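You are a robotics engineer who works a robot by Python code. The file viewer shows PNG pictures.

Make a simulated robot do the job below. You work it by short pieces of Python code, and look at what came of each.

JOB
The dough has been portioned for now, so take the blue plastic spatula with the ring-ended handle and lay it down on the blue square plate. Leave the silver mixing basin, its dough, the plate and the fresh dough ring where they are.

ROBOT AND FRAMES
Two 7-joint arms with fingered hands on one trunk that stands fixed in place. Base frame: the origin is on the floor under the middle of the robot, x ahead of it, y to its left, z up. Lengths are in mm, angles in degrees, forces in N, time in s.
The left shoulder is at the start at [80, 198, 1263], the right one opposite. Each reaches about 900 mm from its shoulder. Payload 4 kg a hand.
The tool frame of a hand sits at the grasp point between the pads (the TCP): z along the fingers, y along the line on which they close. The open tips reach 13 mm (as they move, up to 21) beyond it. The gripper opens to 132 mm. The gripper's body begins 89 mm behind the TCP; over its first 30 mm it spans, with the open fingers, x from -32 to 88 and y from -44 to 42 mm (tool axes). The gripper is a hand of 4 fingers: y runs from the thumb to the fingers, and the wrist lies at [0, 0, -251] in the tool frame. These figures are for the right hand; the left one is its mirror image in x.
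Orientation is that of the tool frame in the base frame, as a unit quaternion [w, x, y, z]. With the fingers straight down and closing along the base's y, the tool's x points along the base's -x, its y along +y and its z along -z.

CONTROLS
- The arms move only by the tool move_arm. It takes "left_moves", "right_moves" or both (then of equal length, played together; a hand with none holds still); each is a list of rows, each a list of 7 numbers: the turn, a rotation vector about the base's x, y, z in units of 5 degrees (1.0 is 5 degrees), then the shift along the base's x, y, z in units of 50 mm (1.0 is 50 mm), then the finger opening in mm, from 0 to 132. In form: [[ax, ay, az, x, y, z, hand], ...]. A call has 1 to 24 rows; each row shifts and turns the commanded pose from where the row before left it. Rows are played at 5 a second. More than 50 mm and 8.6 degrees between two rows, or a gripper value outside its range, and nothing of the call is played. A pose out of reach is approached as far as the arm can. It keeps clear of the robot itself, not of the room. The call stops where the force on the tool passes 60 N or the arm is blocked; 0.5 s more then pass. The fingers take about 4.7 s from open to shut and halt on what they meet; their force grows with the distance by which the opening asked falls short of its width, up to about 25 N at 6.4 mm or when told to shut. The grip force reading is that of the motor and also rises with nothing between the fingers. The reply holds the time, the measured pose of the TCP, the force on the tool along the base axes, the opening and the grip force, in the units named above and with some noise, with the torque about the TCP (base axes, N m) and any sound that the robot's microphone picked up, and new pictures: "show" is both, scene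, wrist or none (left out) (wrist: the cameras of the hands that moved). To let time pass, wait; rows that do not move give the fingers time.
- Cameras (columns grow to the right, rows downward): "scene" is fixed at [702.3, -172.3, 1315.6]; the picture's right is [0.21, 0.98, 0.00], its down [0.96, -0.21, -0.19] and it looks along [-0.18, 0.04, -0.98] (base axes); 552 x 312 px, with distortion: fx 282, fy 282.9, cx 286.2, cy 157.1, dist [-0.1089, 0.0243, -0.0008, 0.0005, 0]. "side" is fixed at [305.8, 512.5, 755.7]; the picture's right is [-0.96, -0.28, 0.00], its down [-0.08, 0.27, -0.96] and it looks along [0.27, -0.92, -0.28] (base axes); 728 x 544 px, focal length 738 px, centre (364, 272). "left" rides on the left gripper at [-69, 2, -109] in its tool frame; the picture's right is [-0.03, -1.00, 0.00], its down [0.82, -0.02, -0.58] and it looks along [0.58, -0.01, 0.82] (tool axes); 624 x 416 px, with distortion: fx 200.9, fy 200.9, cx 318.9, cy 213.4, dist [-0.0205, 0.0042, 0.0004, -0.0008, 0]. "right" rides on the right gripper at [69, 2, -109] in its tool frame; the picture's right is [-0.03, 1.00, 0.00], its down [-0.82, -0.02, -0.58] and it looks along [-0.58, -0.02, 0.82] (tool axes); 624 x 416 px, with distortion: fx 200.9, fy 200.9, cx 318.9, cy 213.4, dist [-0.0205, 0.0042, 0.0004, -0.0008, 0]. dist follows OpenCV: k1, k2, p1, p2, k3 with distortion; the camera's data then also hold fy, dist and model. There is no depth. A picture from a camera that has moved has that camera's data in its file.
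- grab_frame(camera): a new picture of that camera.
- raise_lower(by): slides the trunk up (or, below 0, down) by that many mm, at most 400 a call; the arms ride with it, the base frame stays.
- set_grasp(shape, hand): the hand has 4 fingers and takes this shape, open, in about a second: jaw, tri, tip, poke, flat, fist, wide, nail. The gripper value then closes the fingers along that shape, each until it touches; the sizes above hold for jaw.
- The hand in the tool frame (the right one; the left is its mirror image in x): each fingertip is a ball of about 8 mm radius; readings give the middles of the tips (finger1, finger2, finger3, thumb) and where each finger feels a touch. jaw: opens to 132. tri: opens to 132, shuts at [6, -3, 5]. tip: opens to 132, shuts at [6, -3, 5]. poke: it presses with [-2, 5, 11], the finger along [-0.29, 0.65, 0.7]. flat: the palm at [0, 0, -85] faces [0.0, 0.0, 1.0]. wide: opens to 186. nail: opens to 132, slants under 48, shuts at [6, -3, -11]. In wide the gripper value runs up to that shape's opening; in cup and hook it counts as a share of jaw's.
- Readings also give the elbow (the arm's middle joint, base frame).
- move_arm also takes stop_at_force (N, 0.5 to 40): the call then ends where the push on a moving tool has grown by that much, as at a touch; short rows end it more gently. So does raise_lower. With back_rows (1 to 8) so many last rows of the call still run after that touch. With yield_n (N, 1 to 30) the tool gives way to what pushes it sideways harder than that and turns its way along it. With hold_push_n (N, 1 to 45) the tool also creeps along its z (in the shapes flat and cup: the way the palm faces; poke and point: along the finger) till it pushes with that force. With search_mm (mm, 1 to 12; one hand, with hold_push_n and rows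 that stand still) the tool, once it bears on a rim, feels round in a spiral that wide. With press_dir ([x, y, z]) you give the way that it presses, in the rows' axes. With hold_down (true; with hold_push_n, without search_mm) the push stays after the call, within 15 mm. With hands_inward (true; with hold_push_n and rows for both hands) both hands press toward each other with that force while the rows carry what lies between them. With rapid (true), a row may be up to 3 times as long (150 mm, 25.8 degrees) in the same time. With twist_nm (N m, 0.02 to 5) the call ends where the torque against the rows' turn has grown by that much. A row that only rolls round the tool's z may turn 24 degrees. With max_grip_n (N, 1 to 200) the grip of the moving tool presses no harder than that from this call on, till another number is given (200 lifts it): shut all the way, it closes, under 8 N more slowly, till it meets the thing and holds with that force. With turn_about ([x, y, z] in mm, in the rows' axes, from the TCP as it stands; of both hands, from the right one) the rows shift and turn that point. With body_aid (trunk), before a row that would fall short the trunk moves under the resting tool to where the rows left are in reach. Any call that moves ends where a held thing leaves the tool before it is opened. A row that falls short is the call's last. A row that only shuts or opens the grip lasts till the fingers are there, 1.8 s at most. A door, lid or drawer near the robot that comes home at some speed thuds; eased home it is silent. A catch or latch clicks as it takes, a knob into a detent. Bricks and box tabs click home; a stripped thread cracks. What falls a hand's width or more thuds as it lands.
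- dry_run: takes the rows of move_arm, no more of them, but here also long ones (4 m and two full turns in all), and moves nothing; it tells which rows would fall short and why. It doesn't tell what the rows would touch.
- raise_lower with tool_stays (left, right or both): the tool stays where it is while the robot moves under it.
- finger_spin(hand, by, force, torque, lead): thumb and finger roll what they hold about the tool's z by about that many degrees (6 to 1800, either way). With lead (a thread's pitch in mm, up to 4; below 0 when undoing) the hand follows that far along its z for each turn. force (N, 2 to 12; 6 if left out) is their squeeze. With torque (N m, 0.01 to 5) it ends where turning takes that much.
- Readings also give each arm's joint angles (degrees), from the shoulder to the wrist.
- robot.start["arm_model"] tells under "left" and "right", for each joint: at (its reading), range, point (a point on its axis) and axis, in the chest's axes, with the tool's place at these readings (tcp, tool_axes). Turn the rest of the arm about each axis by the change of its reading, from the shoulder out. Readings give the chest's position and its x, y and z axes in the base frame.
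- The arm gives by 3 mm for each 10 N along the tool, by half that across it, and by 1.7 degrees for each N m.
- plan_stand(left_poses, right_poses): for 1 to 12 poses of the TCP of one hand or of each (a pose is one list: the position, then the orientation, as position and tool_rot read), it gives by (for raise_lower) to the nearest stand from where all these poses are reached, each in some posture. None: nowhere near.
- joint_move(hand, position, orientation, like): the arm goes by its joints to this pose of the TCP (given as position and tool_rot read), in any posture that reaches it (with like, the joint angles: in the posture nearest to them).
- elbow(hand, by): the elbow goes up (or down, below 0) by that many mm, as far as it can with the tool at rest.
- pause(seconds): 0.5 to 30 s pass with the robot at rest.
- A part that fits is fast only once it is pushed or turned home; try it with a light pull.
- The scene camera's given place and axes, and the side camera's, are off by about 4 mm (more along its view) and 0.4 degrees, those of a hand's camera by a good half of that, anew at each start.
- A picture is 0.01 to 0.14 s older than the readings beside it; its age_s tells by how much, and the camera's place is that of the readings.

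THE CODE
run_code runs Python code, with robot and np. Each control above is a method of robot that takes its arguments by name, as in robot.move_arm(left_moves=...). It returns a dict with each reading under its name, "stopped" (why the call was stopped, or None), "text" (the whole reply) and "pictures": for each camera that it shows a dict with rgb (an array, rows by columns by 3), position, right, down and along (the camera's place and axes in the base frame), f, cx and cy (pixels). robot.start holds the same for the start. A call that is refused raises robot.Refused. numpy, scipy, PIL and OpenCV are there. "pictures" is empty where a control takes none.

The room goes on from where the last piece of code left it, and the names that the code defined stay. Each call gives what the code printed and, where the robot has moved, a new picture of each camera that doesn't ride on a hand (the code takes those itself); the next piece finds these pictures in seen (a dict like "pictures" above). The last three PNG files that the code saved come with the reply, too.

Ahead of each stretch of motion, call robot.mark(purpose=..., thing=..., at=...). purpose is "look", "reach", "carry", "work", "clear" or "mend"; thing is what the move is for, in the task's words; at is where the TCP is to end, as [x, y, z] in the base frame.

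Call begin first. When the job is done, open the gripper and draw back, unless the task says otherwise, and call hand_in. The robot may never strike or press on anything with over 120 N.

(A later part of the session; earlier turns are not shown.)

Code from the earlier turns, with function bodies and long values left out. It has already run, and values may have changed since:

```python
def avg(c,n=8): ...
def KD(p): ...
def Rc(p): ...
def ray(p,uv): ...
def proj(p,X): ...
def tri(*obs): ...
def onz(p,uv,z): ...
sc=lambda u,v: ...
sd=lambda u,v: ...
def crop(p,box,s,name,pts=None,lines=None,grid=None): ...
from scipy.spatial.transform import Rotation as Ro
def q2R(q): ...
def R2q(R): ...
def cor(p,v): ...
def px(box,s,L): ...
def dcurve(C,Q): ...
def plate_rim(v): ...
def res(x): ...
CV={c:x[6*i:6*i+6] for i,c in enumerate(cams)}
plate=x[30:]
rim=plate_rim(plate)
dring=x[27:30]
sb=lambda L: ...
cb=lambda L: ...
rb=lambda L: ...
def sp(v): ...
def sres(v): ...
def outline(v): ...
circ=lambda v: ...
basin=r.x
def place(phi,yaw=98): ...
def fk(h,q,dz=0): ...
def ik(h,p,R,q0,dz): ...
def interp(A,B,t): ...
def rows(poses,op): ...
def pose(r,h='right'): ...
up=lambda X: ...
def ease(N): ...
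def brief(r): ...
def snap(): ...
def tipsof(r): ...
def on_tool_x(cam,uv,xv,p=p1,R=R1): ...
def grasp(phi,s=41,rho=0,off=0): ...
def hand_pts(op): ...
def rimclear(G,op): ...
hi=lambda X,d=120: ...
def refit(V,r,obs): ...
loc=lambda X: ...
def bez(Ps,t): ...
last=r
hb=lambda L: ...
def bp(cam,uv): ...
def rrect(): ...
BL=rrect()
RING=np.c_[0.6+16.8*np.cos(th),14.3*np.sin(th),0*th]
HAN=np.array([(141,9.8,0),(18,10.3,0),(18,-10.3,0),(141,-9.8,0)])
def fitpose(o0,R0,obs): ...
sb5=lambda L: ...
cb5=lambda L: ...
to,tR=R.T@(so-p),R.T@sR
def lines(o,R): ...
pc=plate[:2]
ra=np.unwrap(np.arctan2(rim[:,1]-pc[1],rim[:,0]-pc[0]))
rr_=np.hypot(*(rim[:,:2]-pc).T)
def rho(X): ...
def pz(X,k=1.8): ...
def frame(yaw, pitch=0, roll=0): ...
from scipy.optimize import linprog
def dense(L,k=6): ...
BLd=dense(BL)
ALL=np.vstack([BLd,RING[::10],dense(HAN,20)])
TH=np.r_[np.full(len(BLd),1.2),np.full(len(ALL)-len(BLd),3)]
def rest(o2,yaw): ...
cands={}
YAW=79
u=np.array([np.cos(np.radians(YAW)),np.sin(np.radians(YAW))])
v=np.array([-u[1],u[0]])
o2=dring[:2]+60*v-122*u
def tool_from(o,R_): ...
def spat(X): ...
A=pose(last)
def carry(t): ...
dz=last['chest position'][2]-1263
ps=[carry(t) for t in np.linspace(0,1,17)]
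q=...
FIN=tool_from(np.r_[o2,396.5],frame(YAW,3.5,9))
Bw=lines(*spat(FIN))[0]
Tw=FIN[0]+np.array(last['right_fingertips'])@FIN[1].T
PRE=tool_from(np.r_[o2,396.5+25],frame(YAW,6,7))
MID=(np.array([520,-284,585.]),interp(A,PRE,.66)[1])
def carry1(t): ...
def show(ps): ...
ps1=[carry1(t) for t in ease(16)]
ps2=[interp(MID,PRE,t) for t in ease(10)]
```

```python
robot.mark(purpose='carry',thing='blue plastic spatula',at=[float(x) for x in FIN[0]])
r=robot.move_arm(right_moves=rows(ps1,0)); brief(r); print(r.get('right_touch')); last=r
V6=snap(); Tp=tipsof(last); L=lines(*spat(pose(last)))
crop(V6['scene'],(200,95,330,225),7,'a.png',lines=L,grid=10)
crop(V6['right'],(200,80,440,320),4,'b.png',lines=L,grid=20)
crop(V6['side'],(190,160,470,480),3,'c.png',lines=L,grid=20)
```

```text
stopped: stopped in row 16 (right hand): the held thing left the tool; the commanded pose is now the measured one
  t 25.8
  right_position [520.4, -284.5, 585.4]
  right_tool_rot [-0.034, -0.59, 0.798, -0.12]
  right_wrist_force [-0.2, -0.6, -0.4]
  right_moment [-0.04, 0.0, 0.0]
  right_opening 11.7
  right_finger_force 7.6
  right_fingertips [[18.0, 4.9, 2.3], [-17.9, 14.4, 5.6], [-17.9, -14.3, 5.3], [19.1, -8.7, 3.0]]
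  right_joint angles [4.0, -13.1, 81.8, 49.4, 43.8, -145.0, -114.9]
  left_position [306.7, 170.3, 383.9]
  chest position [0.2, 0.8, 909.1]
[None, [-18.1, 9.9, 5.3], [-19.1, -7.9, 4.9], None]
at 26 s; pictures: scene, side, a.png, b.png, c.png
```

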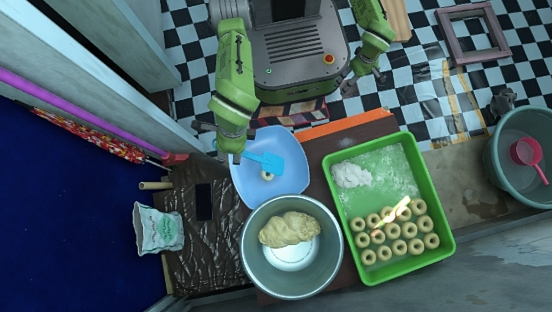

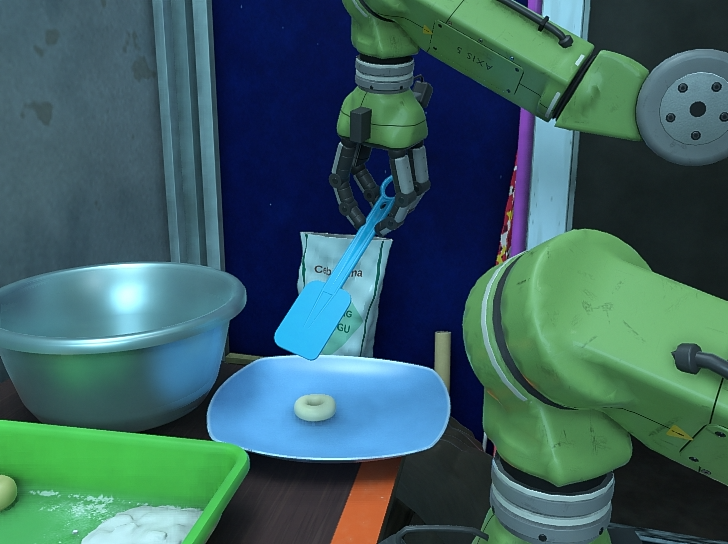

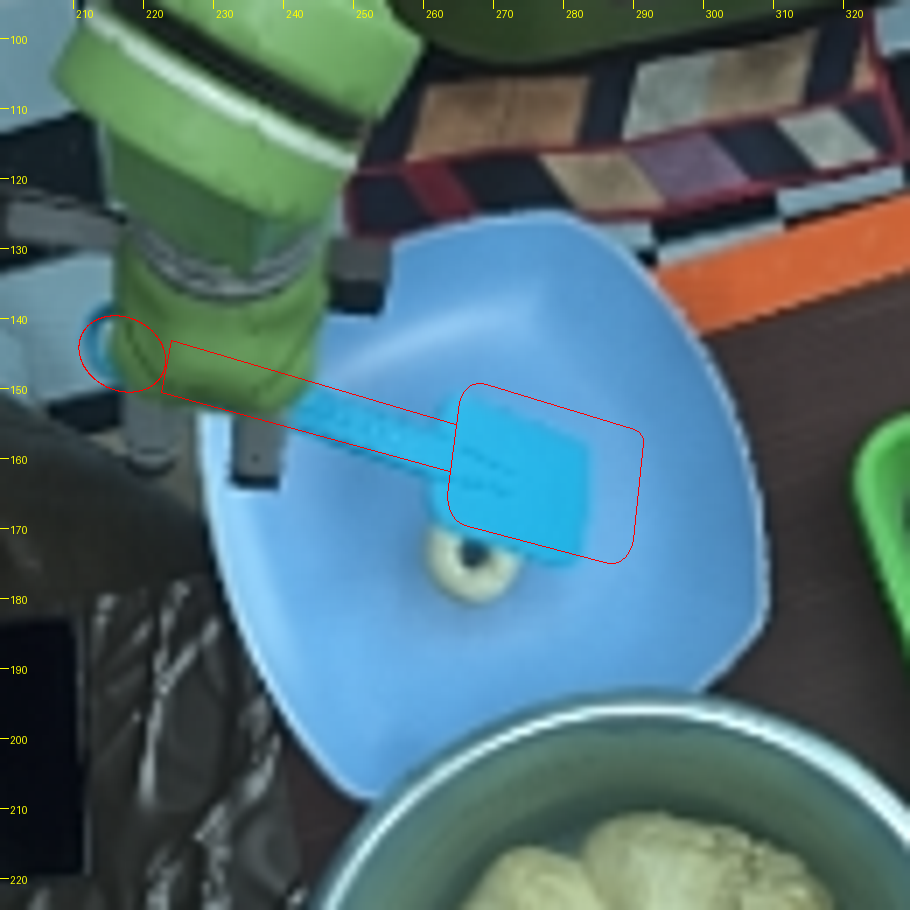

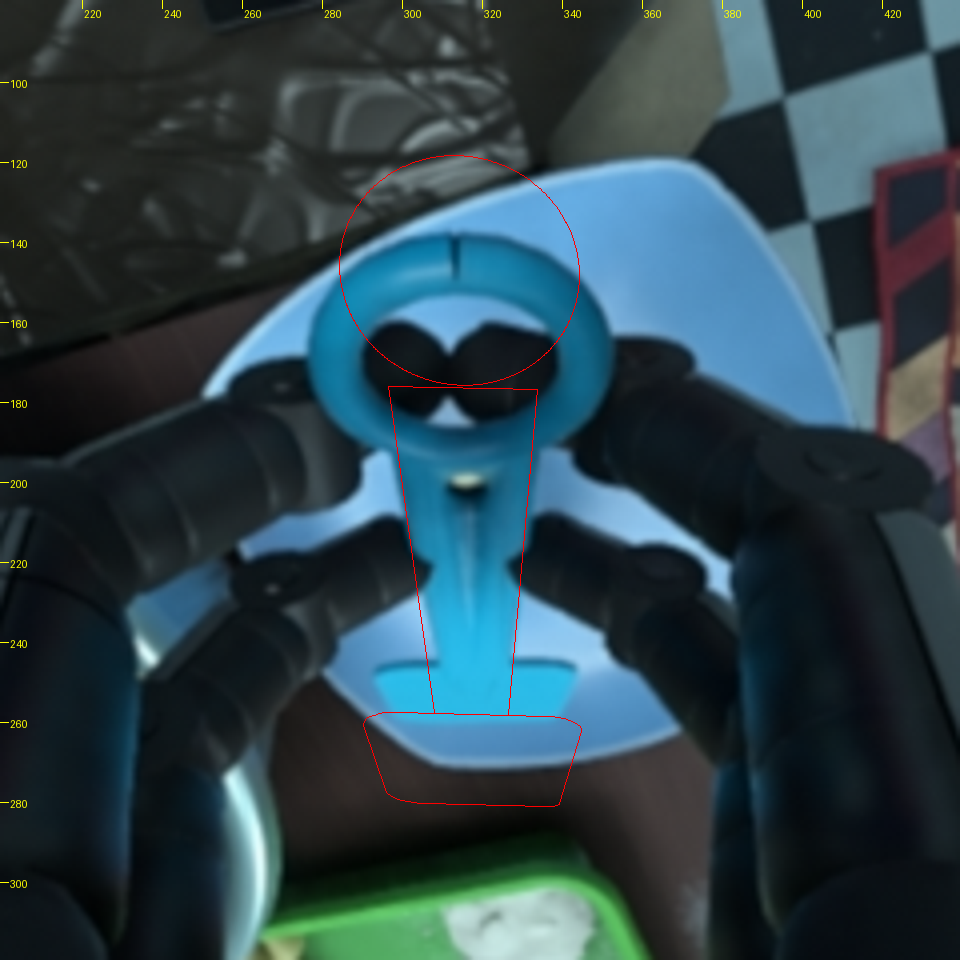

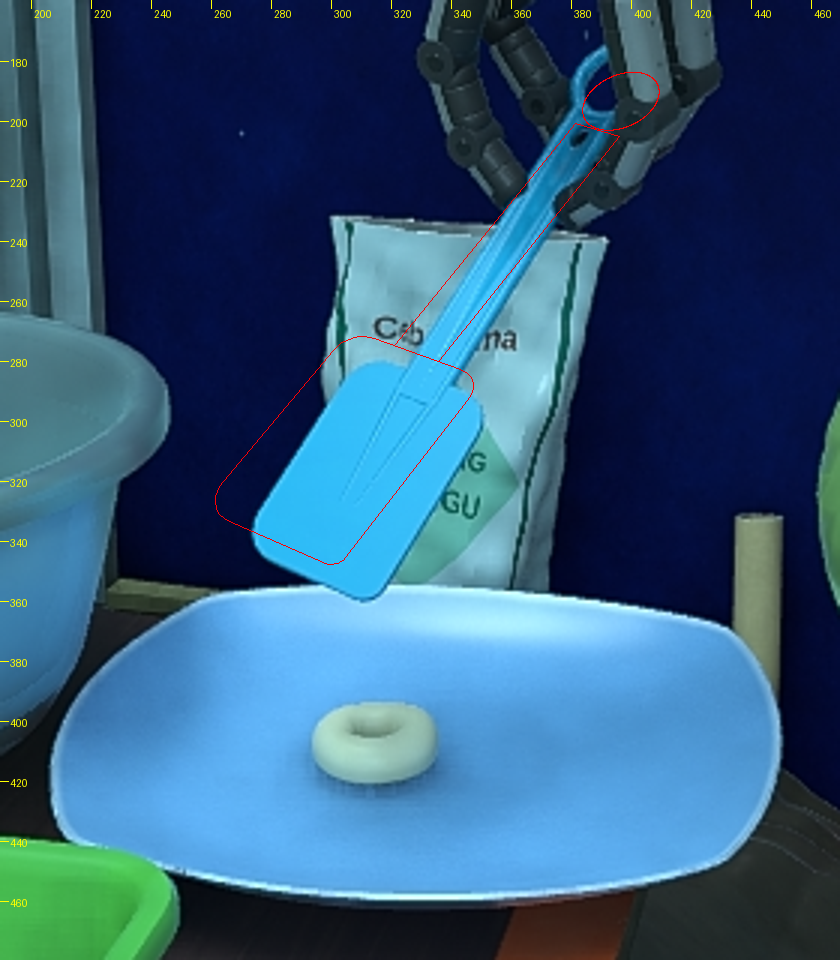

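```python
sb6=lambda L:px((190,160),3,L); cb6=lambda L:px((200,95),7,L)
obs=[(V6['right'],'hole',hb([(466,481)]),1),
(V6['right'],'ring',hb([(455,263),(335,358),(586,360),(462,447)]),1.5),
(V6['right'],'blade',hb([(410,662),(540,662),(440,722),(520,721),(382,695),(570,695)]),1),
(V6['side'],'blade',sb6([(370,362),(300,440),(252,530),(305,580),(365,601),(430,510),(483,420),(465,390)]),1),
(V6['side'],'hole',sb6([(579,137)]),1),
(V6['scene'],'blade',cb6([(588,500),(520,420),(520,555)]),1)]
o_,R_=spat(pose(last)); piv=o_+57.5*R_[:,0]; Q=Ro.from_rotvec(-np.radians(10)*R_[:,1]).as_matrix()
so,sR=fitpose(piv+Q@(o_-piv),Q@R_,obs)
p,R=pose(last); to2,tR2=R.T@(so-p),R.T@sR
print(so,to2); print(np.round(tR2.T,3).tolist()); print('phi',np.degrees(np.arccos(tR2[2,0])),'ypr',Ro.from_matrix(sR).as_euler('ZYX',degrees=True))
print('tips in spatula frame',(np.array(last['right_fingertips'])-to2)@tR2)
V7=snap(); L=lines(so,sR); print(L[0][:,2].min())
crop(V7['right'],(200,80,440,320),4,'b.png',lines=L,grid=20)
crop(V7['side'],(190,160,470,480),3,'c.png',lines=L,grid=20)
```

```text
[-0.2  0.4  0.3  0.5  0.7 -1.2 -0.  -1.  -0.7  0.2  0.2 -0.2  1.3 -1.5  1.1  1.5  1.6 -0.6 -0.1  0.8 -0.2 -0.3  0.7  0.6  0.5]
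[ 506.5 -306.8  616.7] [ 31.2   2.3 -26.4]
[[-0.847, -0.018, 0.531], [0.041, -0.999, 0.031], [0.53, 0.048, 0.847]]
phi 57.935401683065535 ypr [ 64.3  42.6 169.9]
tips in spatula frame [[ 26.3  -2.2  17.4]
 [ 58.3 -13.1   1.7]
 [ 58.7  15.6   0. ]
 [ 26.   11.4  18. ]]
456.87314052316606
at 26 s; pictures: b.png, c.png
```

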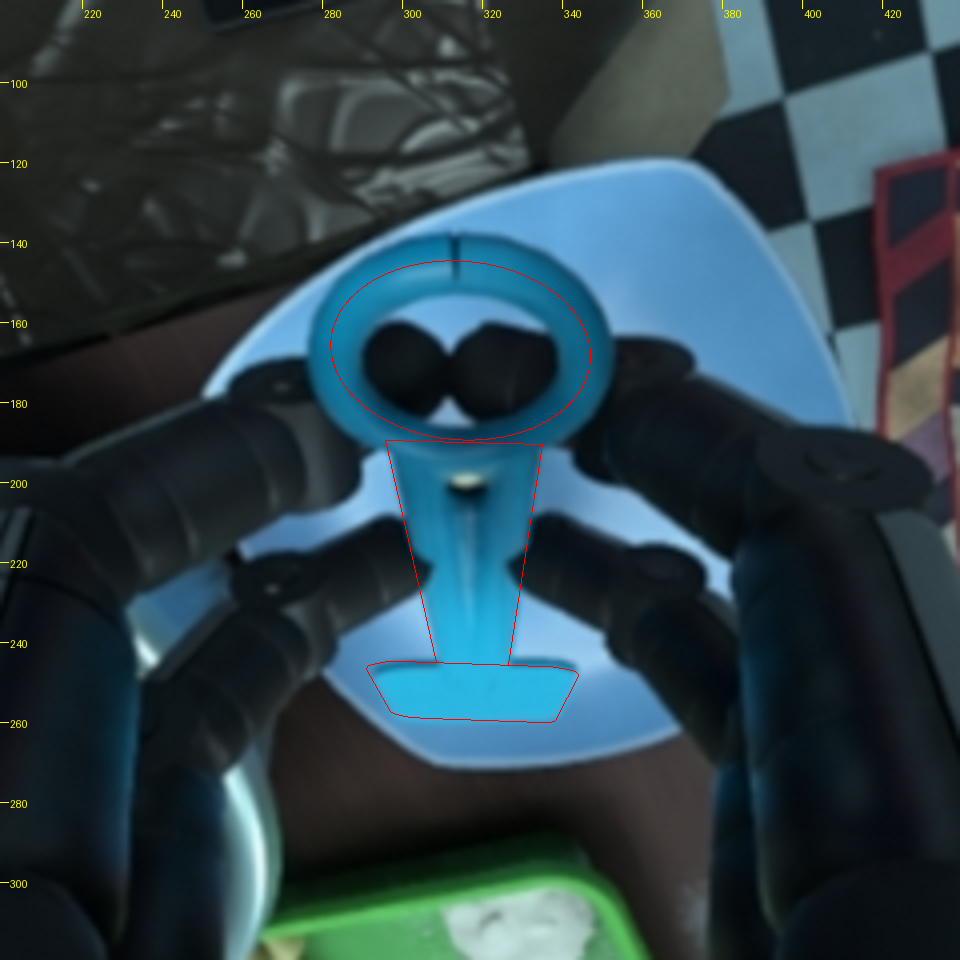

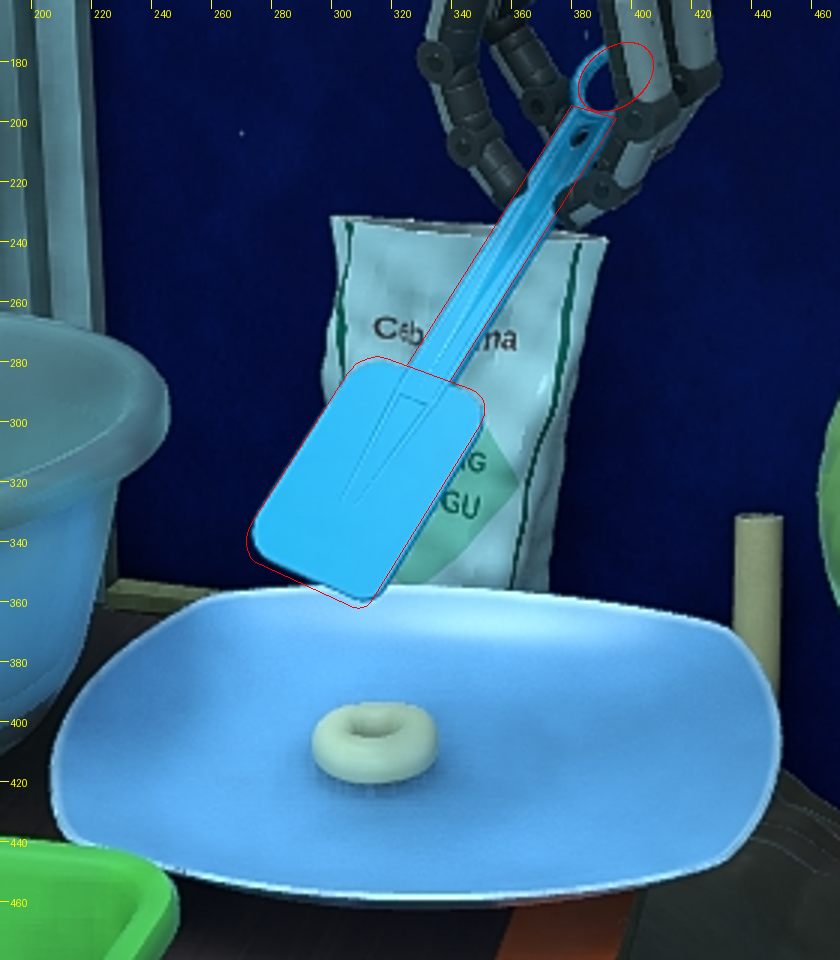

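```python
BL[BL[:,0]>200,0]-=2; BLd=dense(BL); ALL=np.vstack([BLd,RING[::10],dense(HAN,20)])
pv=to2+58.5*tR2[:,0]
def inhand(phi):
    Q=Ro.from_rotvec(np.radians(phi-57.9)*np.array([0,-1.,0])).as_matrix(); return pv+Q@(to2-pv),Q@tR2
def tool_of(tip,yaw,pitch,roll,phi):
    R_=frame(yaw,pitch,roll); o=tip-229*R_[:,0]; t_,tR_=inhand(phi); R=R_@tR_.T; return (o-R@t_,R),(o,R_)
print(np.degrees(np.arccos(inhand(65)[1][2,0])))
tip0=so+229*sR[:,0]; tip1=np.r_[o2+229*u,381.]
y0,p0,r0=Ro.from_matrix(sR).as_euler('ZYX',degrees=True); r0-=180
seq=[]
for t in ease(9):
    tip=bez([tip0,np.r_[tip1[:2],tip1[2]+40],tip1],t)
    seq.append(tool_of(tip,y0+(YAW-y0)*t,p0-3*t**3,r0+(6-r0)*t,57.9))
for t in np.sin(np.linspace(-.9,np.pi/2*.9,13))[1:]:
    t=(t-np.sin(-.9))/(np.sin(np.pi/2*.9)-np.sin(-.9))
    seq.append(tool_of(tip1,YAW,(p0-3)+(4.8-(p0-3))*t,6+3*t,57.9+6.6*t))
ps=[s_[0] for s_ in seq]; print(ps[0][0],pose(last)[0]); ps[0]=pose(last)
q=np.array(last['right_joint angles']); dz=last['chest position'][2]-1263
for X,(o,R_) in seq:
    q,e=ik('right',*X,q,dz); W=o+ALL@R_.T; gap=W[:,2]-pz(W)-TH
    print(X[0],q,round(e,1),'blade gap',round(gap[:len(BLd)].min(),1),'ring gap',round(gap[len(BLd):].min(),1),'dough',round(np.linalg.norm(W-dring,axis=1).min()-24))
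X=ps[-1]
for tp in (last['right_fingertips'],[[18,25,5],[-18,25,5],[-18,-25,5],[18,-25,5]]):
    Tw=X[0]+np.array(tp)@X[1].T; print(Tw[:,2]-8.5-pz(Tw))
print(robot.dry_run(right_moves=rows(ps,0))['text'])
```

```text
65.03387770979343
[ 520.4 -284.5  585.4] [ 520.4 -284.5  585.4]
[ 520.4 -284.5  585.4] [   3.9  -12.3   81.2   49.    43.6 -144.7 -115.2] 0.0 blade gap 94.0 ring gap 153.9 dough 82
[ 517.6 -279.3  581.3] [   3.4  -12.9   81.4   48.8   43.9 -144.9 -114.6] 0.0 blade gap 90.2 ring gap 149.9 dough 81
[ 513.1 -270.5  573.7] [   2.5  -13.8   81.6   48.4   44.4 -145.1 -113.7] 0.0 blade gap 82.6 ring gap 142.6 dough 81
[ 508.3 -260.1  563.2] [   1.4  -14.5   81.6   47.6   45.1 -145.1 -112.8] 0.0 blade gap 69.7 ring gap 132.5 dough 79
[ 504.3 -250.4  550.6] [   0.6  -14.5   80.9   46.5   45.7 -144.9 -112.4] 0.0 blade gap 53.2 ring gap 120.5 dough 78
[ 502.4 -243.4  536.9] [   0.1  -13.7   79.4   45.1   46.2 -144.3 -112.6] 0.0 blade gap 35.8 ring gap 107.6 dough 75
[ 502.6 -239.7  523.3] [   0.3  -12.1   77.2   43.7   46.7 -143.4 -113.6] 0.0 blade gap 20.3 ring gap 94.8 dough 70
[ 504.3 -239.1  511.2] [   0.8  -10.1   74.8   42.4   47.  -142.3 -115.1] 0.0 blade gap 8.5 ring gap 83.5 dough 64
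[ 506.5 -240.1  501.9] [   1.4   -8.3   72.7   41.4   47.1 -141.3 -116.5] 0.0 blade gap 0.9 ring gap 75.0 dough 58
[ 508.  -241.2  496.8] [   1.8   -7.2   71.4   40.8   47.2 -140.7 -117.4] 0.0 blade gap -2.9 ring gap 70.4 dough 54
[ 507.  -246.2  490. ] [   3.6   -7.5   70.5   41.5   48.3 -139.3 -119.5] 0.0 blade gap -2.7 ring gap 67.1 dough 51
[ 505.9 -251.7  481.7] [   5.8   -7.5   69.2   42.    49.7 -137.7 -122.1] 0.0 blade gap -2.5 ring gap 63.2 dough 47
[ 504.8 -257.3  472. ] [   8.1   -7.4   67.7   42.4   51.2 -135.9 -124.9] 0.0 blade gap -2.2 ring gap 58.6 dough 42
[ 503.8 -262.7  461.4] [  10.5   -6.9   65.8   42.5   52.8 -134.  -127.9] 0.0 blade gap -1.9 ring gap 53.5 dough 38
[ 502.8 -267.5  450.2] [  12.8   -6.1   63.7   42.2   54.4 -132.1 -131. ] 0.0 blade gap -1.6 ring gap 48.2 dough 33
[ 502.  -271.6  438.8] [  15.    -5.1   61.5   41.7   56.1 -130.2 -134.1] 0.0 blade gap -1.3 ring gap 42.7 dough 29
[ 501.4 -274.7  427.8] [  16.9   -3.8   59.1   40.9   57.6 -128.4 -137.1] 0.0 blade gap -1.0 ring gap 37.5 dough 26
[ 500.9 -277.   417.5] [  18.6   -2.4   56.7   40.    58.9 -126.9 -139.8] 0.0 blade gap -0.7 ring gap 32.6 dough 23
[ 500.6 -278.6  408.6] [  20.    -1.    54.5   39.    60.1 -125.5 -142.1] 0.0 blade gap -0.5 ring gap 26.7 dough 21
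[ 500.5 -279.5  401.3] [  21.     0.3   52.6   38.1   61.  -124.4 -144.1] 0.0 blade gap -0.3 ring gap 17.1 dough 19
[ 500.4 -280.   396.1] [  21.7    1.3   51.2   37.4   61.7 -123.6 -145.5] 0.0 blade gap -0.1 ring gap 10.1 dough 18
[ 500.3 -280.2  393. ] [  22.1    1.9   50.4   37.    62.  -123.1 -146.3] 0.0 blade gap -0.1 ring gap 6.2 dough 18
[ 5.8 23.1 21.3  2.8]
[ 1.8 23.  20.4 -1.1]
every row is in reach
right fingertips at the last pose, as now bent (base frame): [[491.0, -295.0, 386.0], [489.0, -259.0, 397.0], [517.0, -264.0, 393.0], [504.0, -298.0, 383.0]]
at 26 s; pictures: scene, side
```

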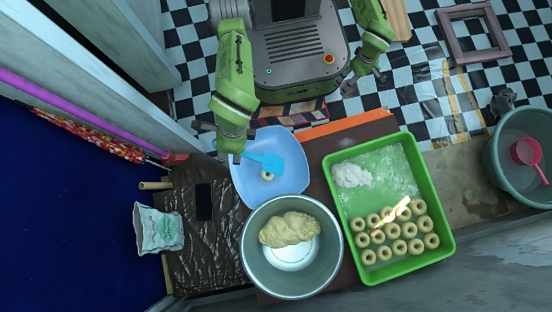

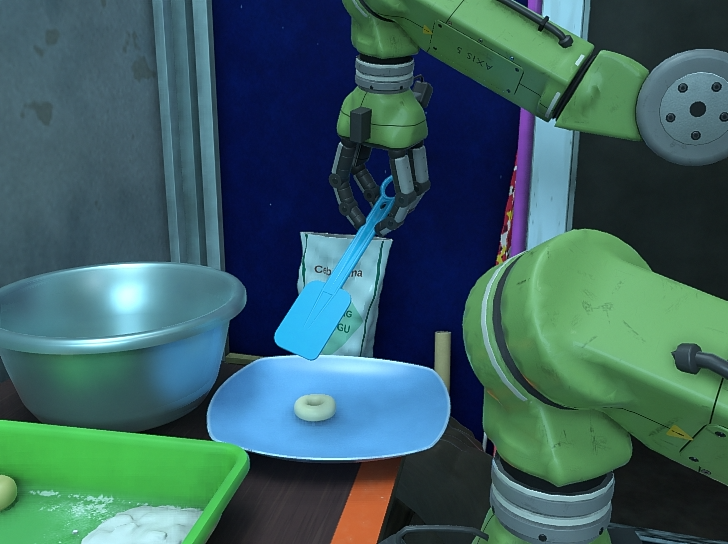

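```python
robot.mark(purpose='carry',thing='blue plastic spatula',at=[float(x) for x in ps[-1][0]])
END=(ps[-1][0]+[0,0,1.5],ps[-1][1])
r=robot.move_arm(right_moves=rows(ps[:-2]+[(ps[-2][0]+[0,0,.8],ps[-2][1]),END],0)); brief(r); print(r.get('right_touch')); last=r
V8=snap(); Tp=tipsof(last); L=lines(*seq[-1][1])
crop(V8['scene'],(200,95,330,225),7,'a.png',lines=[rim],grid=10)
crop(V8['right'],(140,40,500,340),3,'b.png',lines=L+[rim],grid=20)
crop(V8['side'],(280,300,470,480),6,'c.png',pts=Tp,grid=20)
```

```text
stopped: stopped in row 3 (right hand): the held thing left the tool; the commanded pose is now the measured one
  t 26.6
  right_position [511.0, -269.0, 571.8]
  right_tool_rot [-0.041, -0.595, 0.796, -0.105]
  right_wrist_force [-0.1, -0.5, -0.6]
  right_moment [0.0, -0.02, 0.01]
  right_opening 11.3
  right_finger_force 9.6
  right_fingertips [[18.3, 3.8, 1.7], [-17.9, 14.4, 5.6], [-17.9, -14.3, 5.3], [19.1, -8.4, 2.7]]
  right_joint angles [2.4, -14.9, 82.4, 48.7, 44.6, -145.4, -113.4]
  left_position [306.7, 170.4, 383.9]
  chest position [0.2, 0.9, 909.1]
[None, [-17.6, 9.0, 4.2], [-18.4, -7.2, 5.4], None]
at 28 s; pictures: scene, side, a.png, b.png, c.png
```

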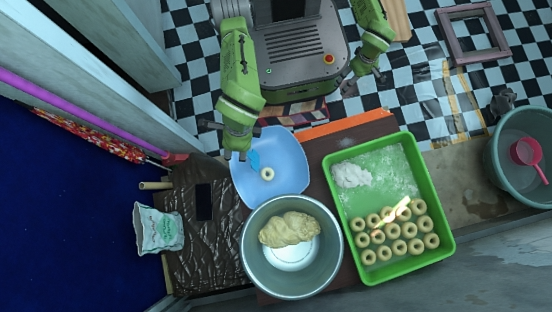

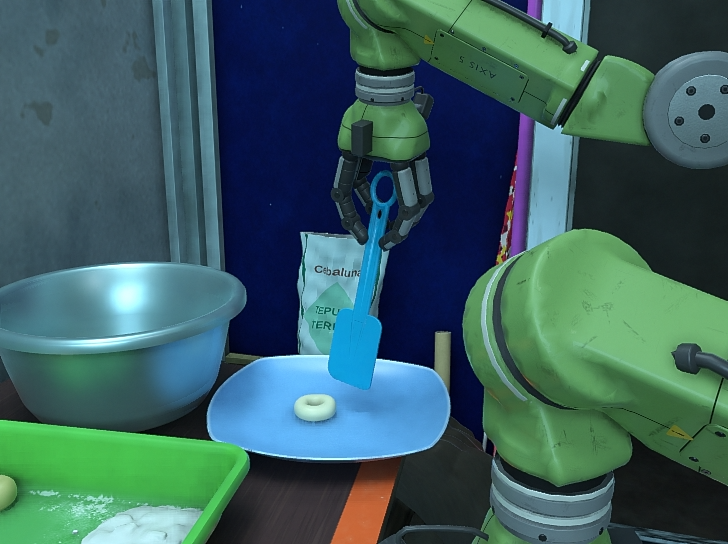

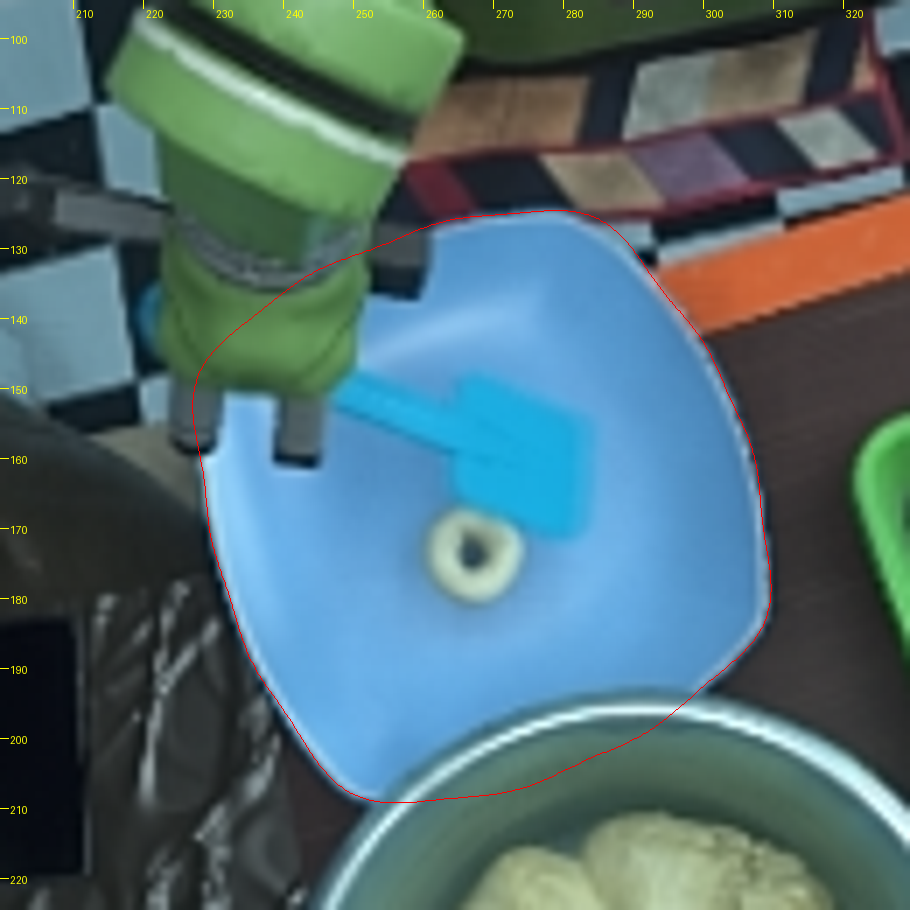

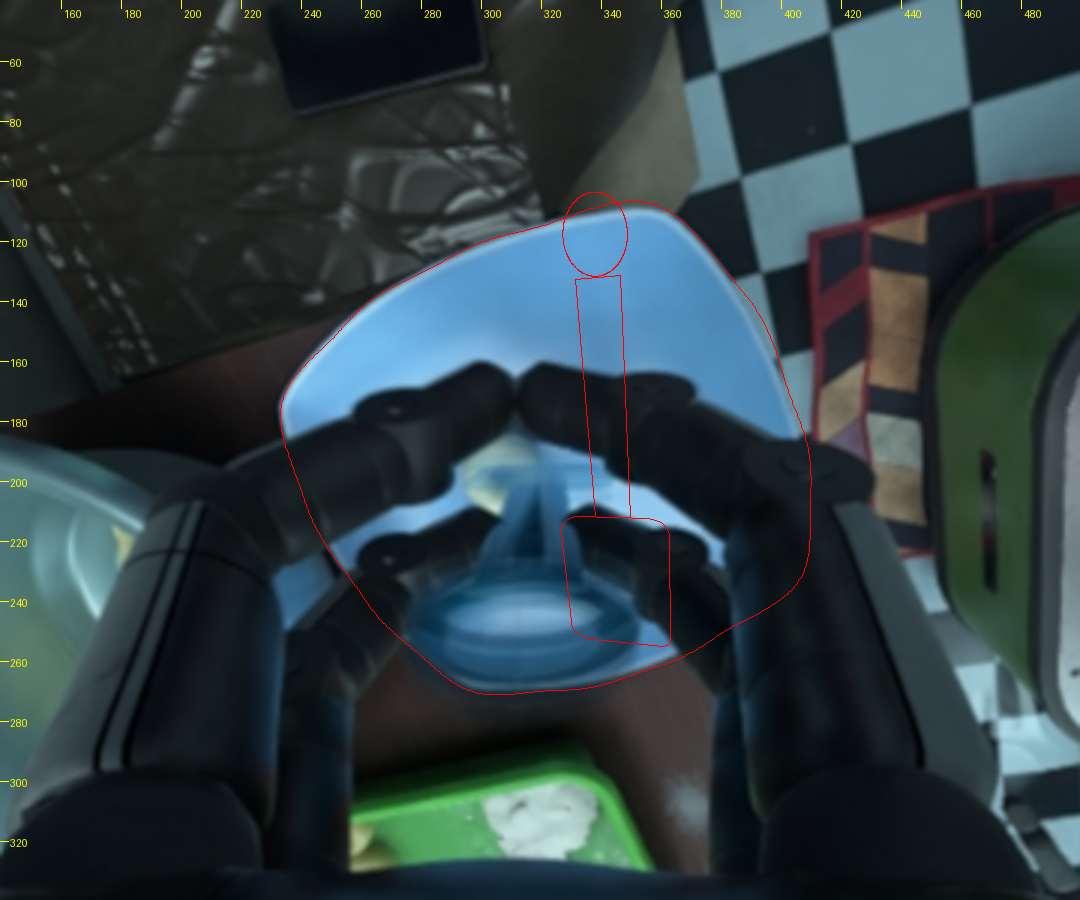

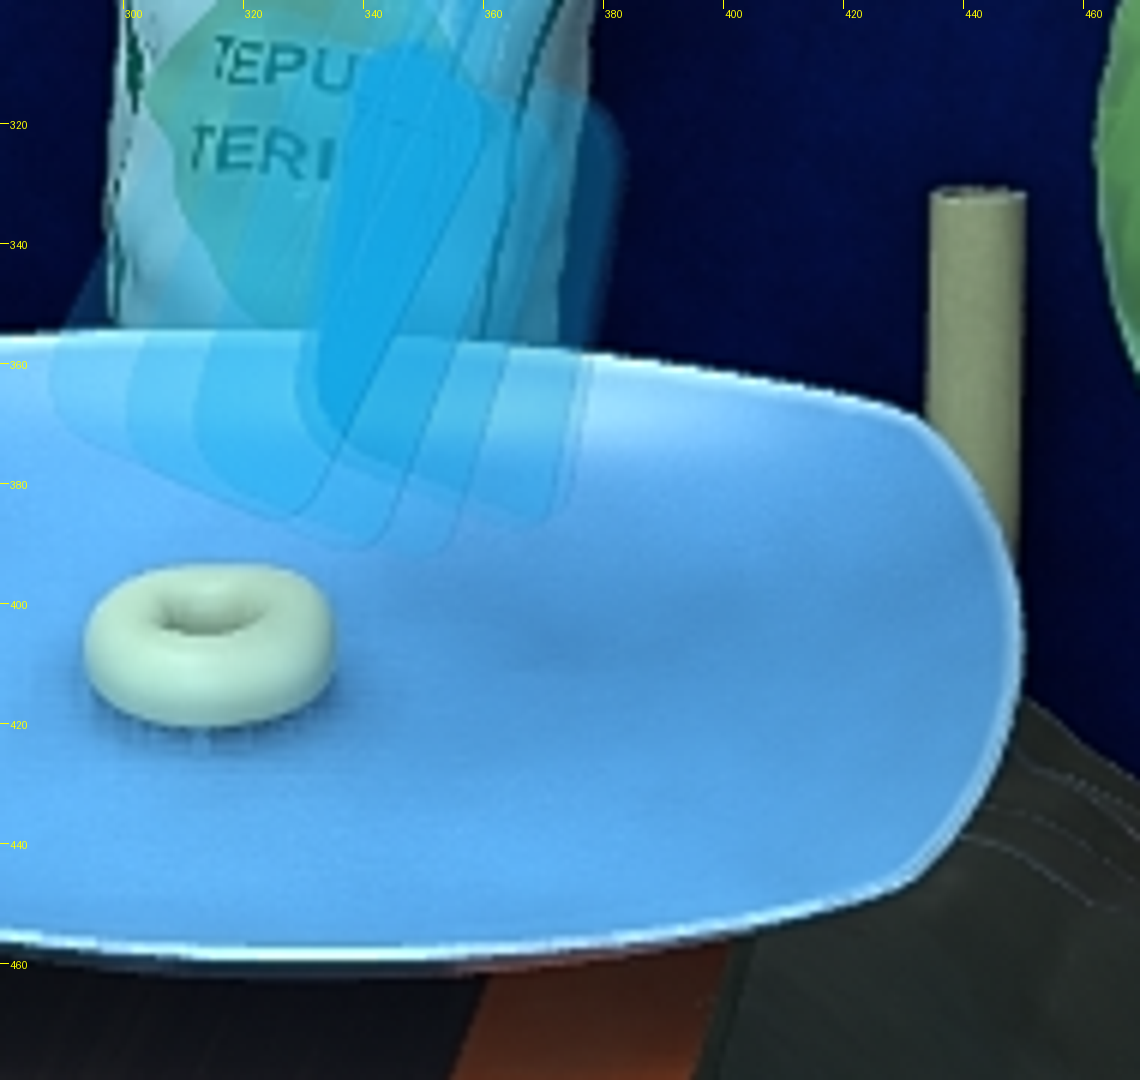

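```python
r=robot.grab_frame(camera='side'); print(r['text'])
V9=snap()
crop(V9['scene'],(200,95,330,225),7,'a.png',grid=10)
crop(V9['right'],(200,80,440,320),4,'b.png',grid=20)
crop(V9['side'],(290,160,450,430),4,'c.png',grid=20)
```

```text
taken
at 31 s; pictures: a.png, b.png, c.png
```

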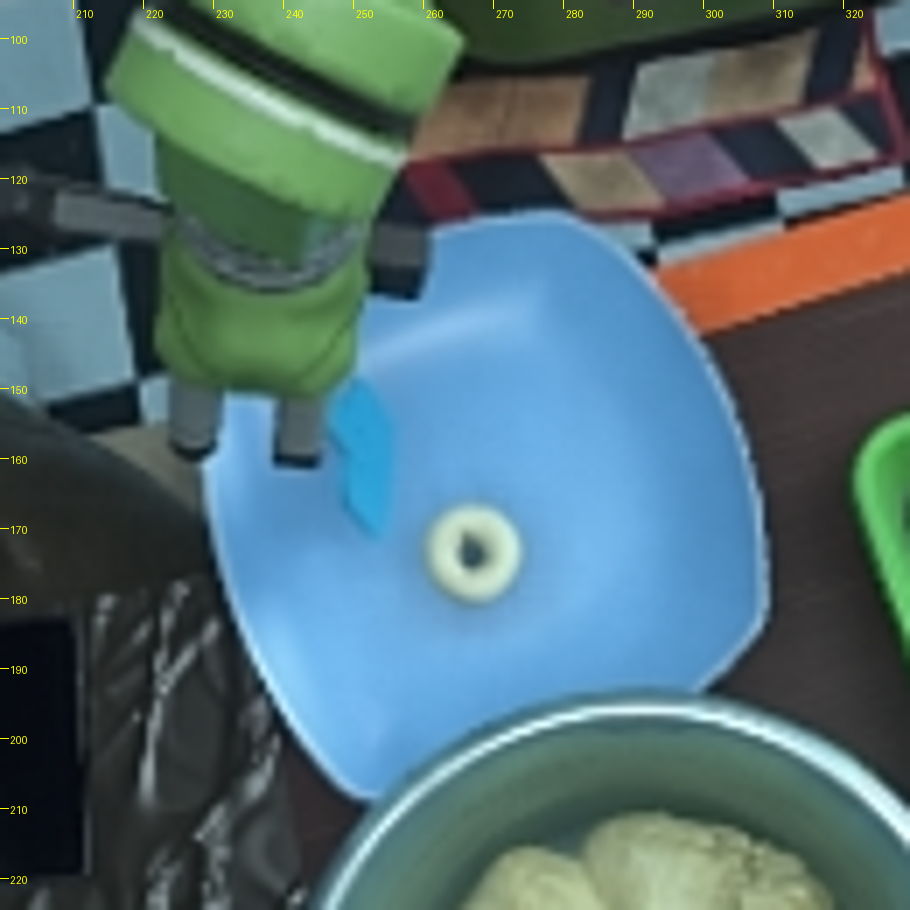

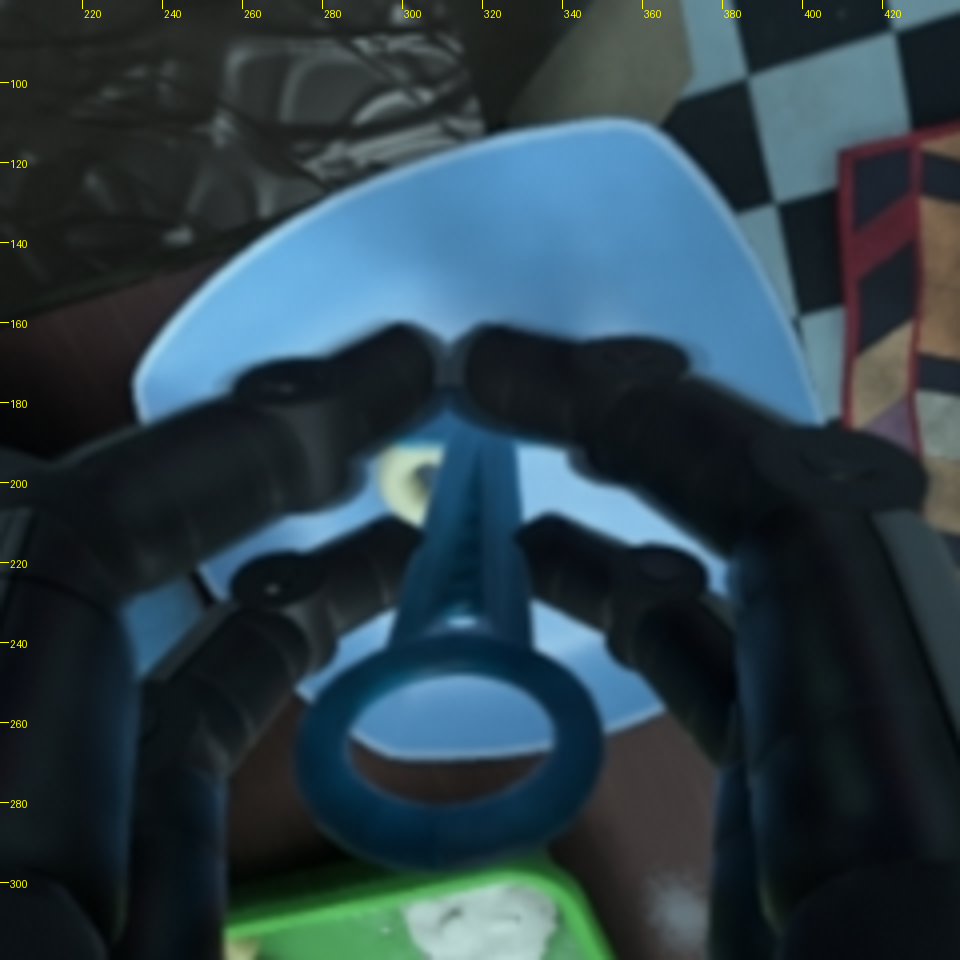

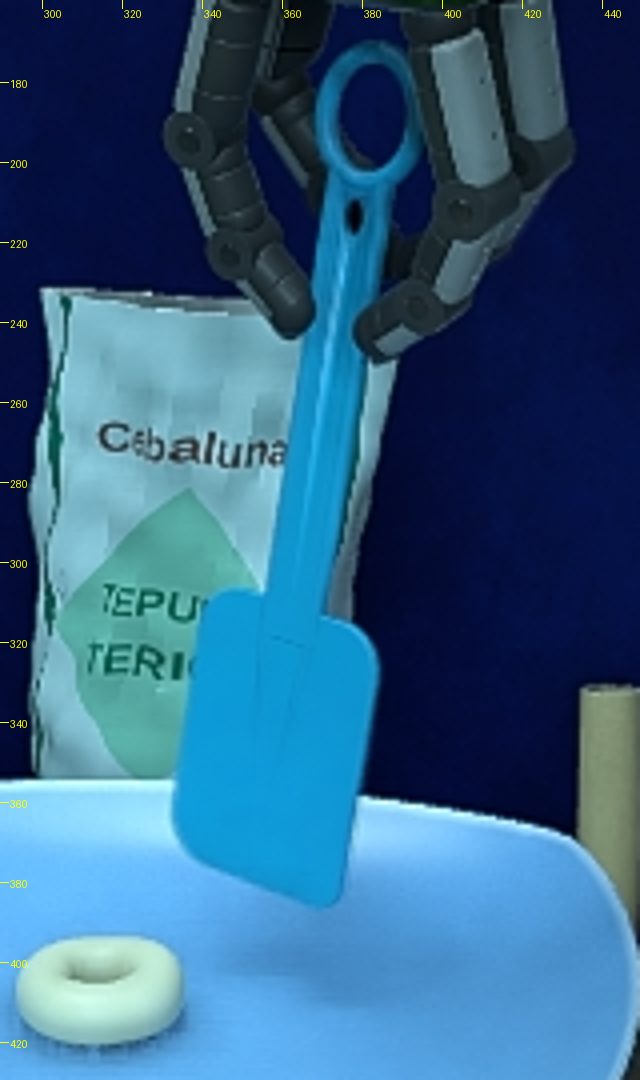

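```python
sb9=lambda L:px((290,160),4,L)
obs=[(V9['right'],'hole',hb([(461,621)]),1.5),
(V9['right'],'ring',hb([(460,652),(322,748),(580,742),(450,838)]),2),
(V9['right'],'blade',hb([(415,445),(545,445)]),1.5),
(V9['side'],'blade',sb9([(235,588),(187,700),(172,810),(260,886),(325,908),(357,800),(379,670),(335,618)]),1),
(V9['side'],'hole',sb9([(355,216)]),1),
(V9['scene'],'blade',cb6([(391,480),(380,539),(343,480)]),1)]
p,R=pose(last); t_,tR_=inhand(12)
so,sR=fitpose(p+R@t_,R@tR_,obs)
to3,tR3=R.T@(so-p),R.T@sR
print(so,to3); print(np.round(tR3.T,3).tolist()); print(np.round(sR.T,3).tolist()); print('phi',np.degrees(np.arctan2(-tR3[0,0],tR3[2,0])))
print('tips in spatula frame',(np.array(last['right_fingertips'])-to3)@tR3)
L=lines(so,sR); print(L[0][L[0][:,2].argmin()], 'pinch',p+R@[-18,0,5.4], 'tool y',R[:,1].round(3).tolist())
V10={c:cor(robot.grab_frame(camera=c)['pictures'][c],CV[c]) for c in ['scene','side','right']}
crop(V10['scene'],(200,95,330,225),7,'a.png',lines=L,grid=10)
crop(V10['right'],(200,80,440,320),4,'b.png',lines=L,grid=20)
crop(V10['side'],(290,160,450,430),4,'c.png',lines=L,grid=20)
```

```text
[ 0.2 -0.4  0.9 -0.2 -0.4  0.5 -0.6 -0.   1.3  0.   0.2  0.3  0.9  0.5  0.1  0.7 -1.   0.7 -0.9 -0.1  0.3]
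[ 510.2 -259.1  621.3] [  0.4  -2.4 -50.4]
[[-0.28, 0.013, 0.96], [-0.013, -1.0, 0.009], [0.96, -0.01, 0.28]]
[[0.126, 0.059, -0.99], [0.96, -0.26, 0.107], [-0.251, -0.964, -0.089]]
phi 16.253662120061342
tips in spatula frame [[ 45.1  -5.9  31.7]
 [ 59.1 -16.   -2. ]
 [ 58.4  12.7  -1.8]
 [ 45.7   6.3  32.9]]
[ 513.9 -238.9  391.8] pinch [ 516.5 -253.3  563.1] tool y [-0.956, 0.27, -0.118]
at 34 s; pictures: a.png, b.png, c.png
```

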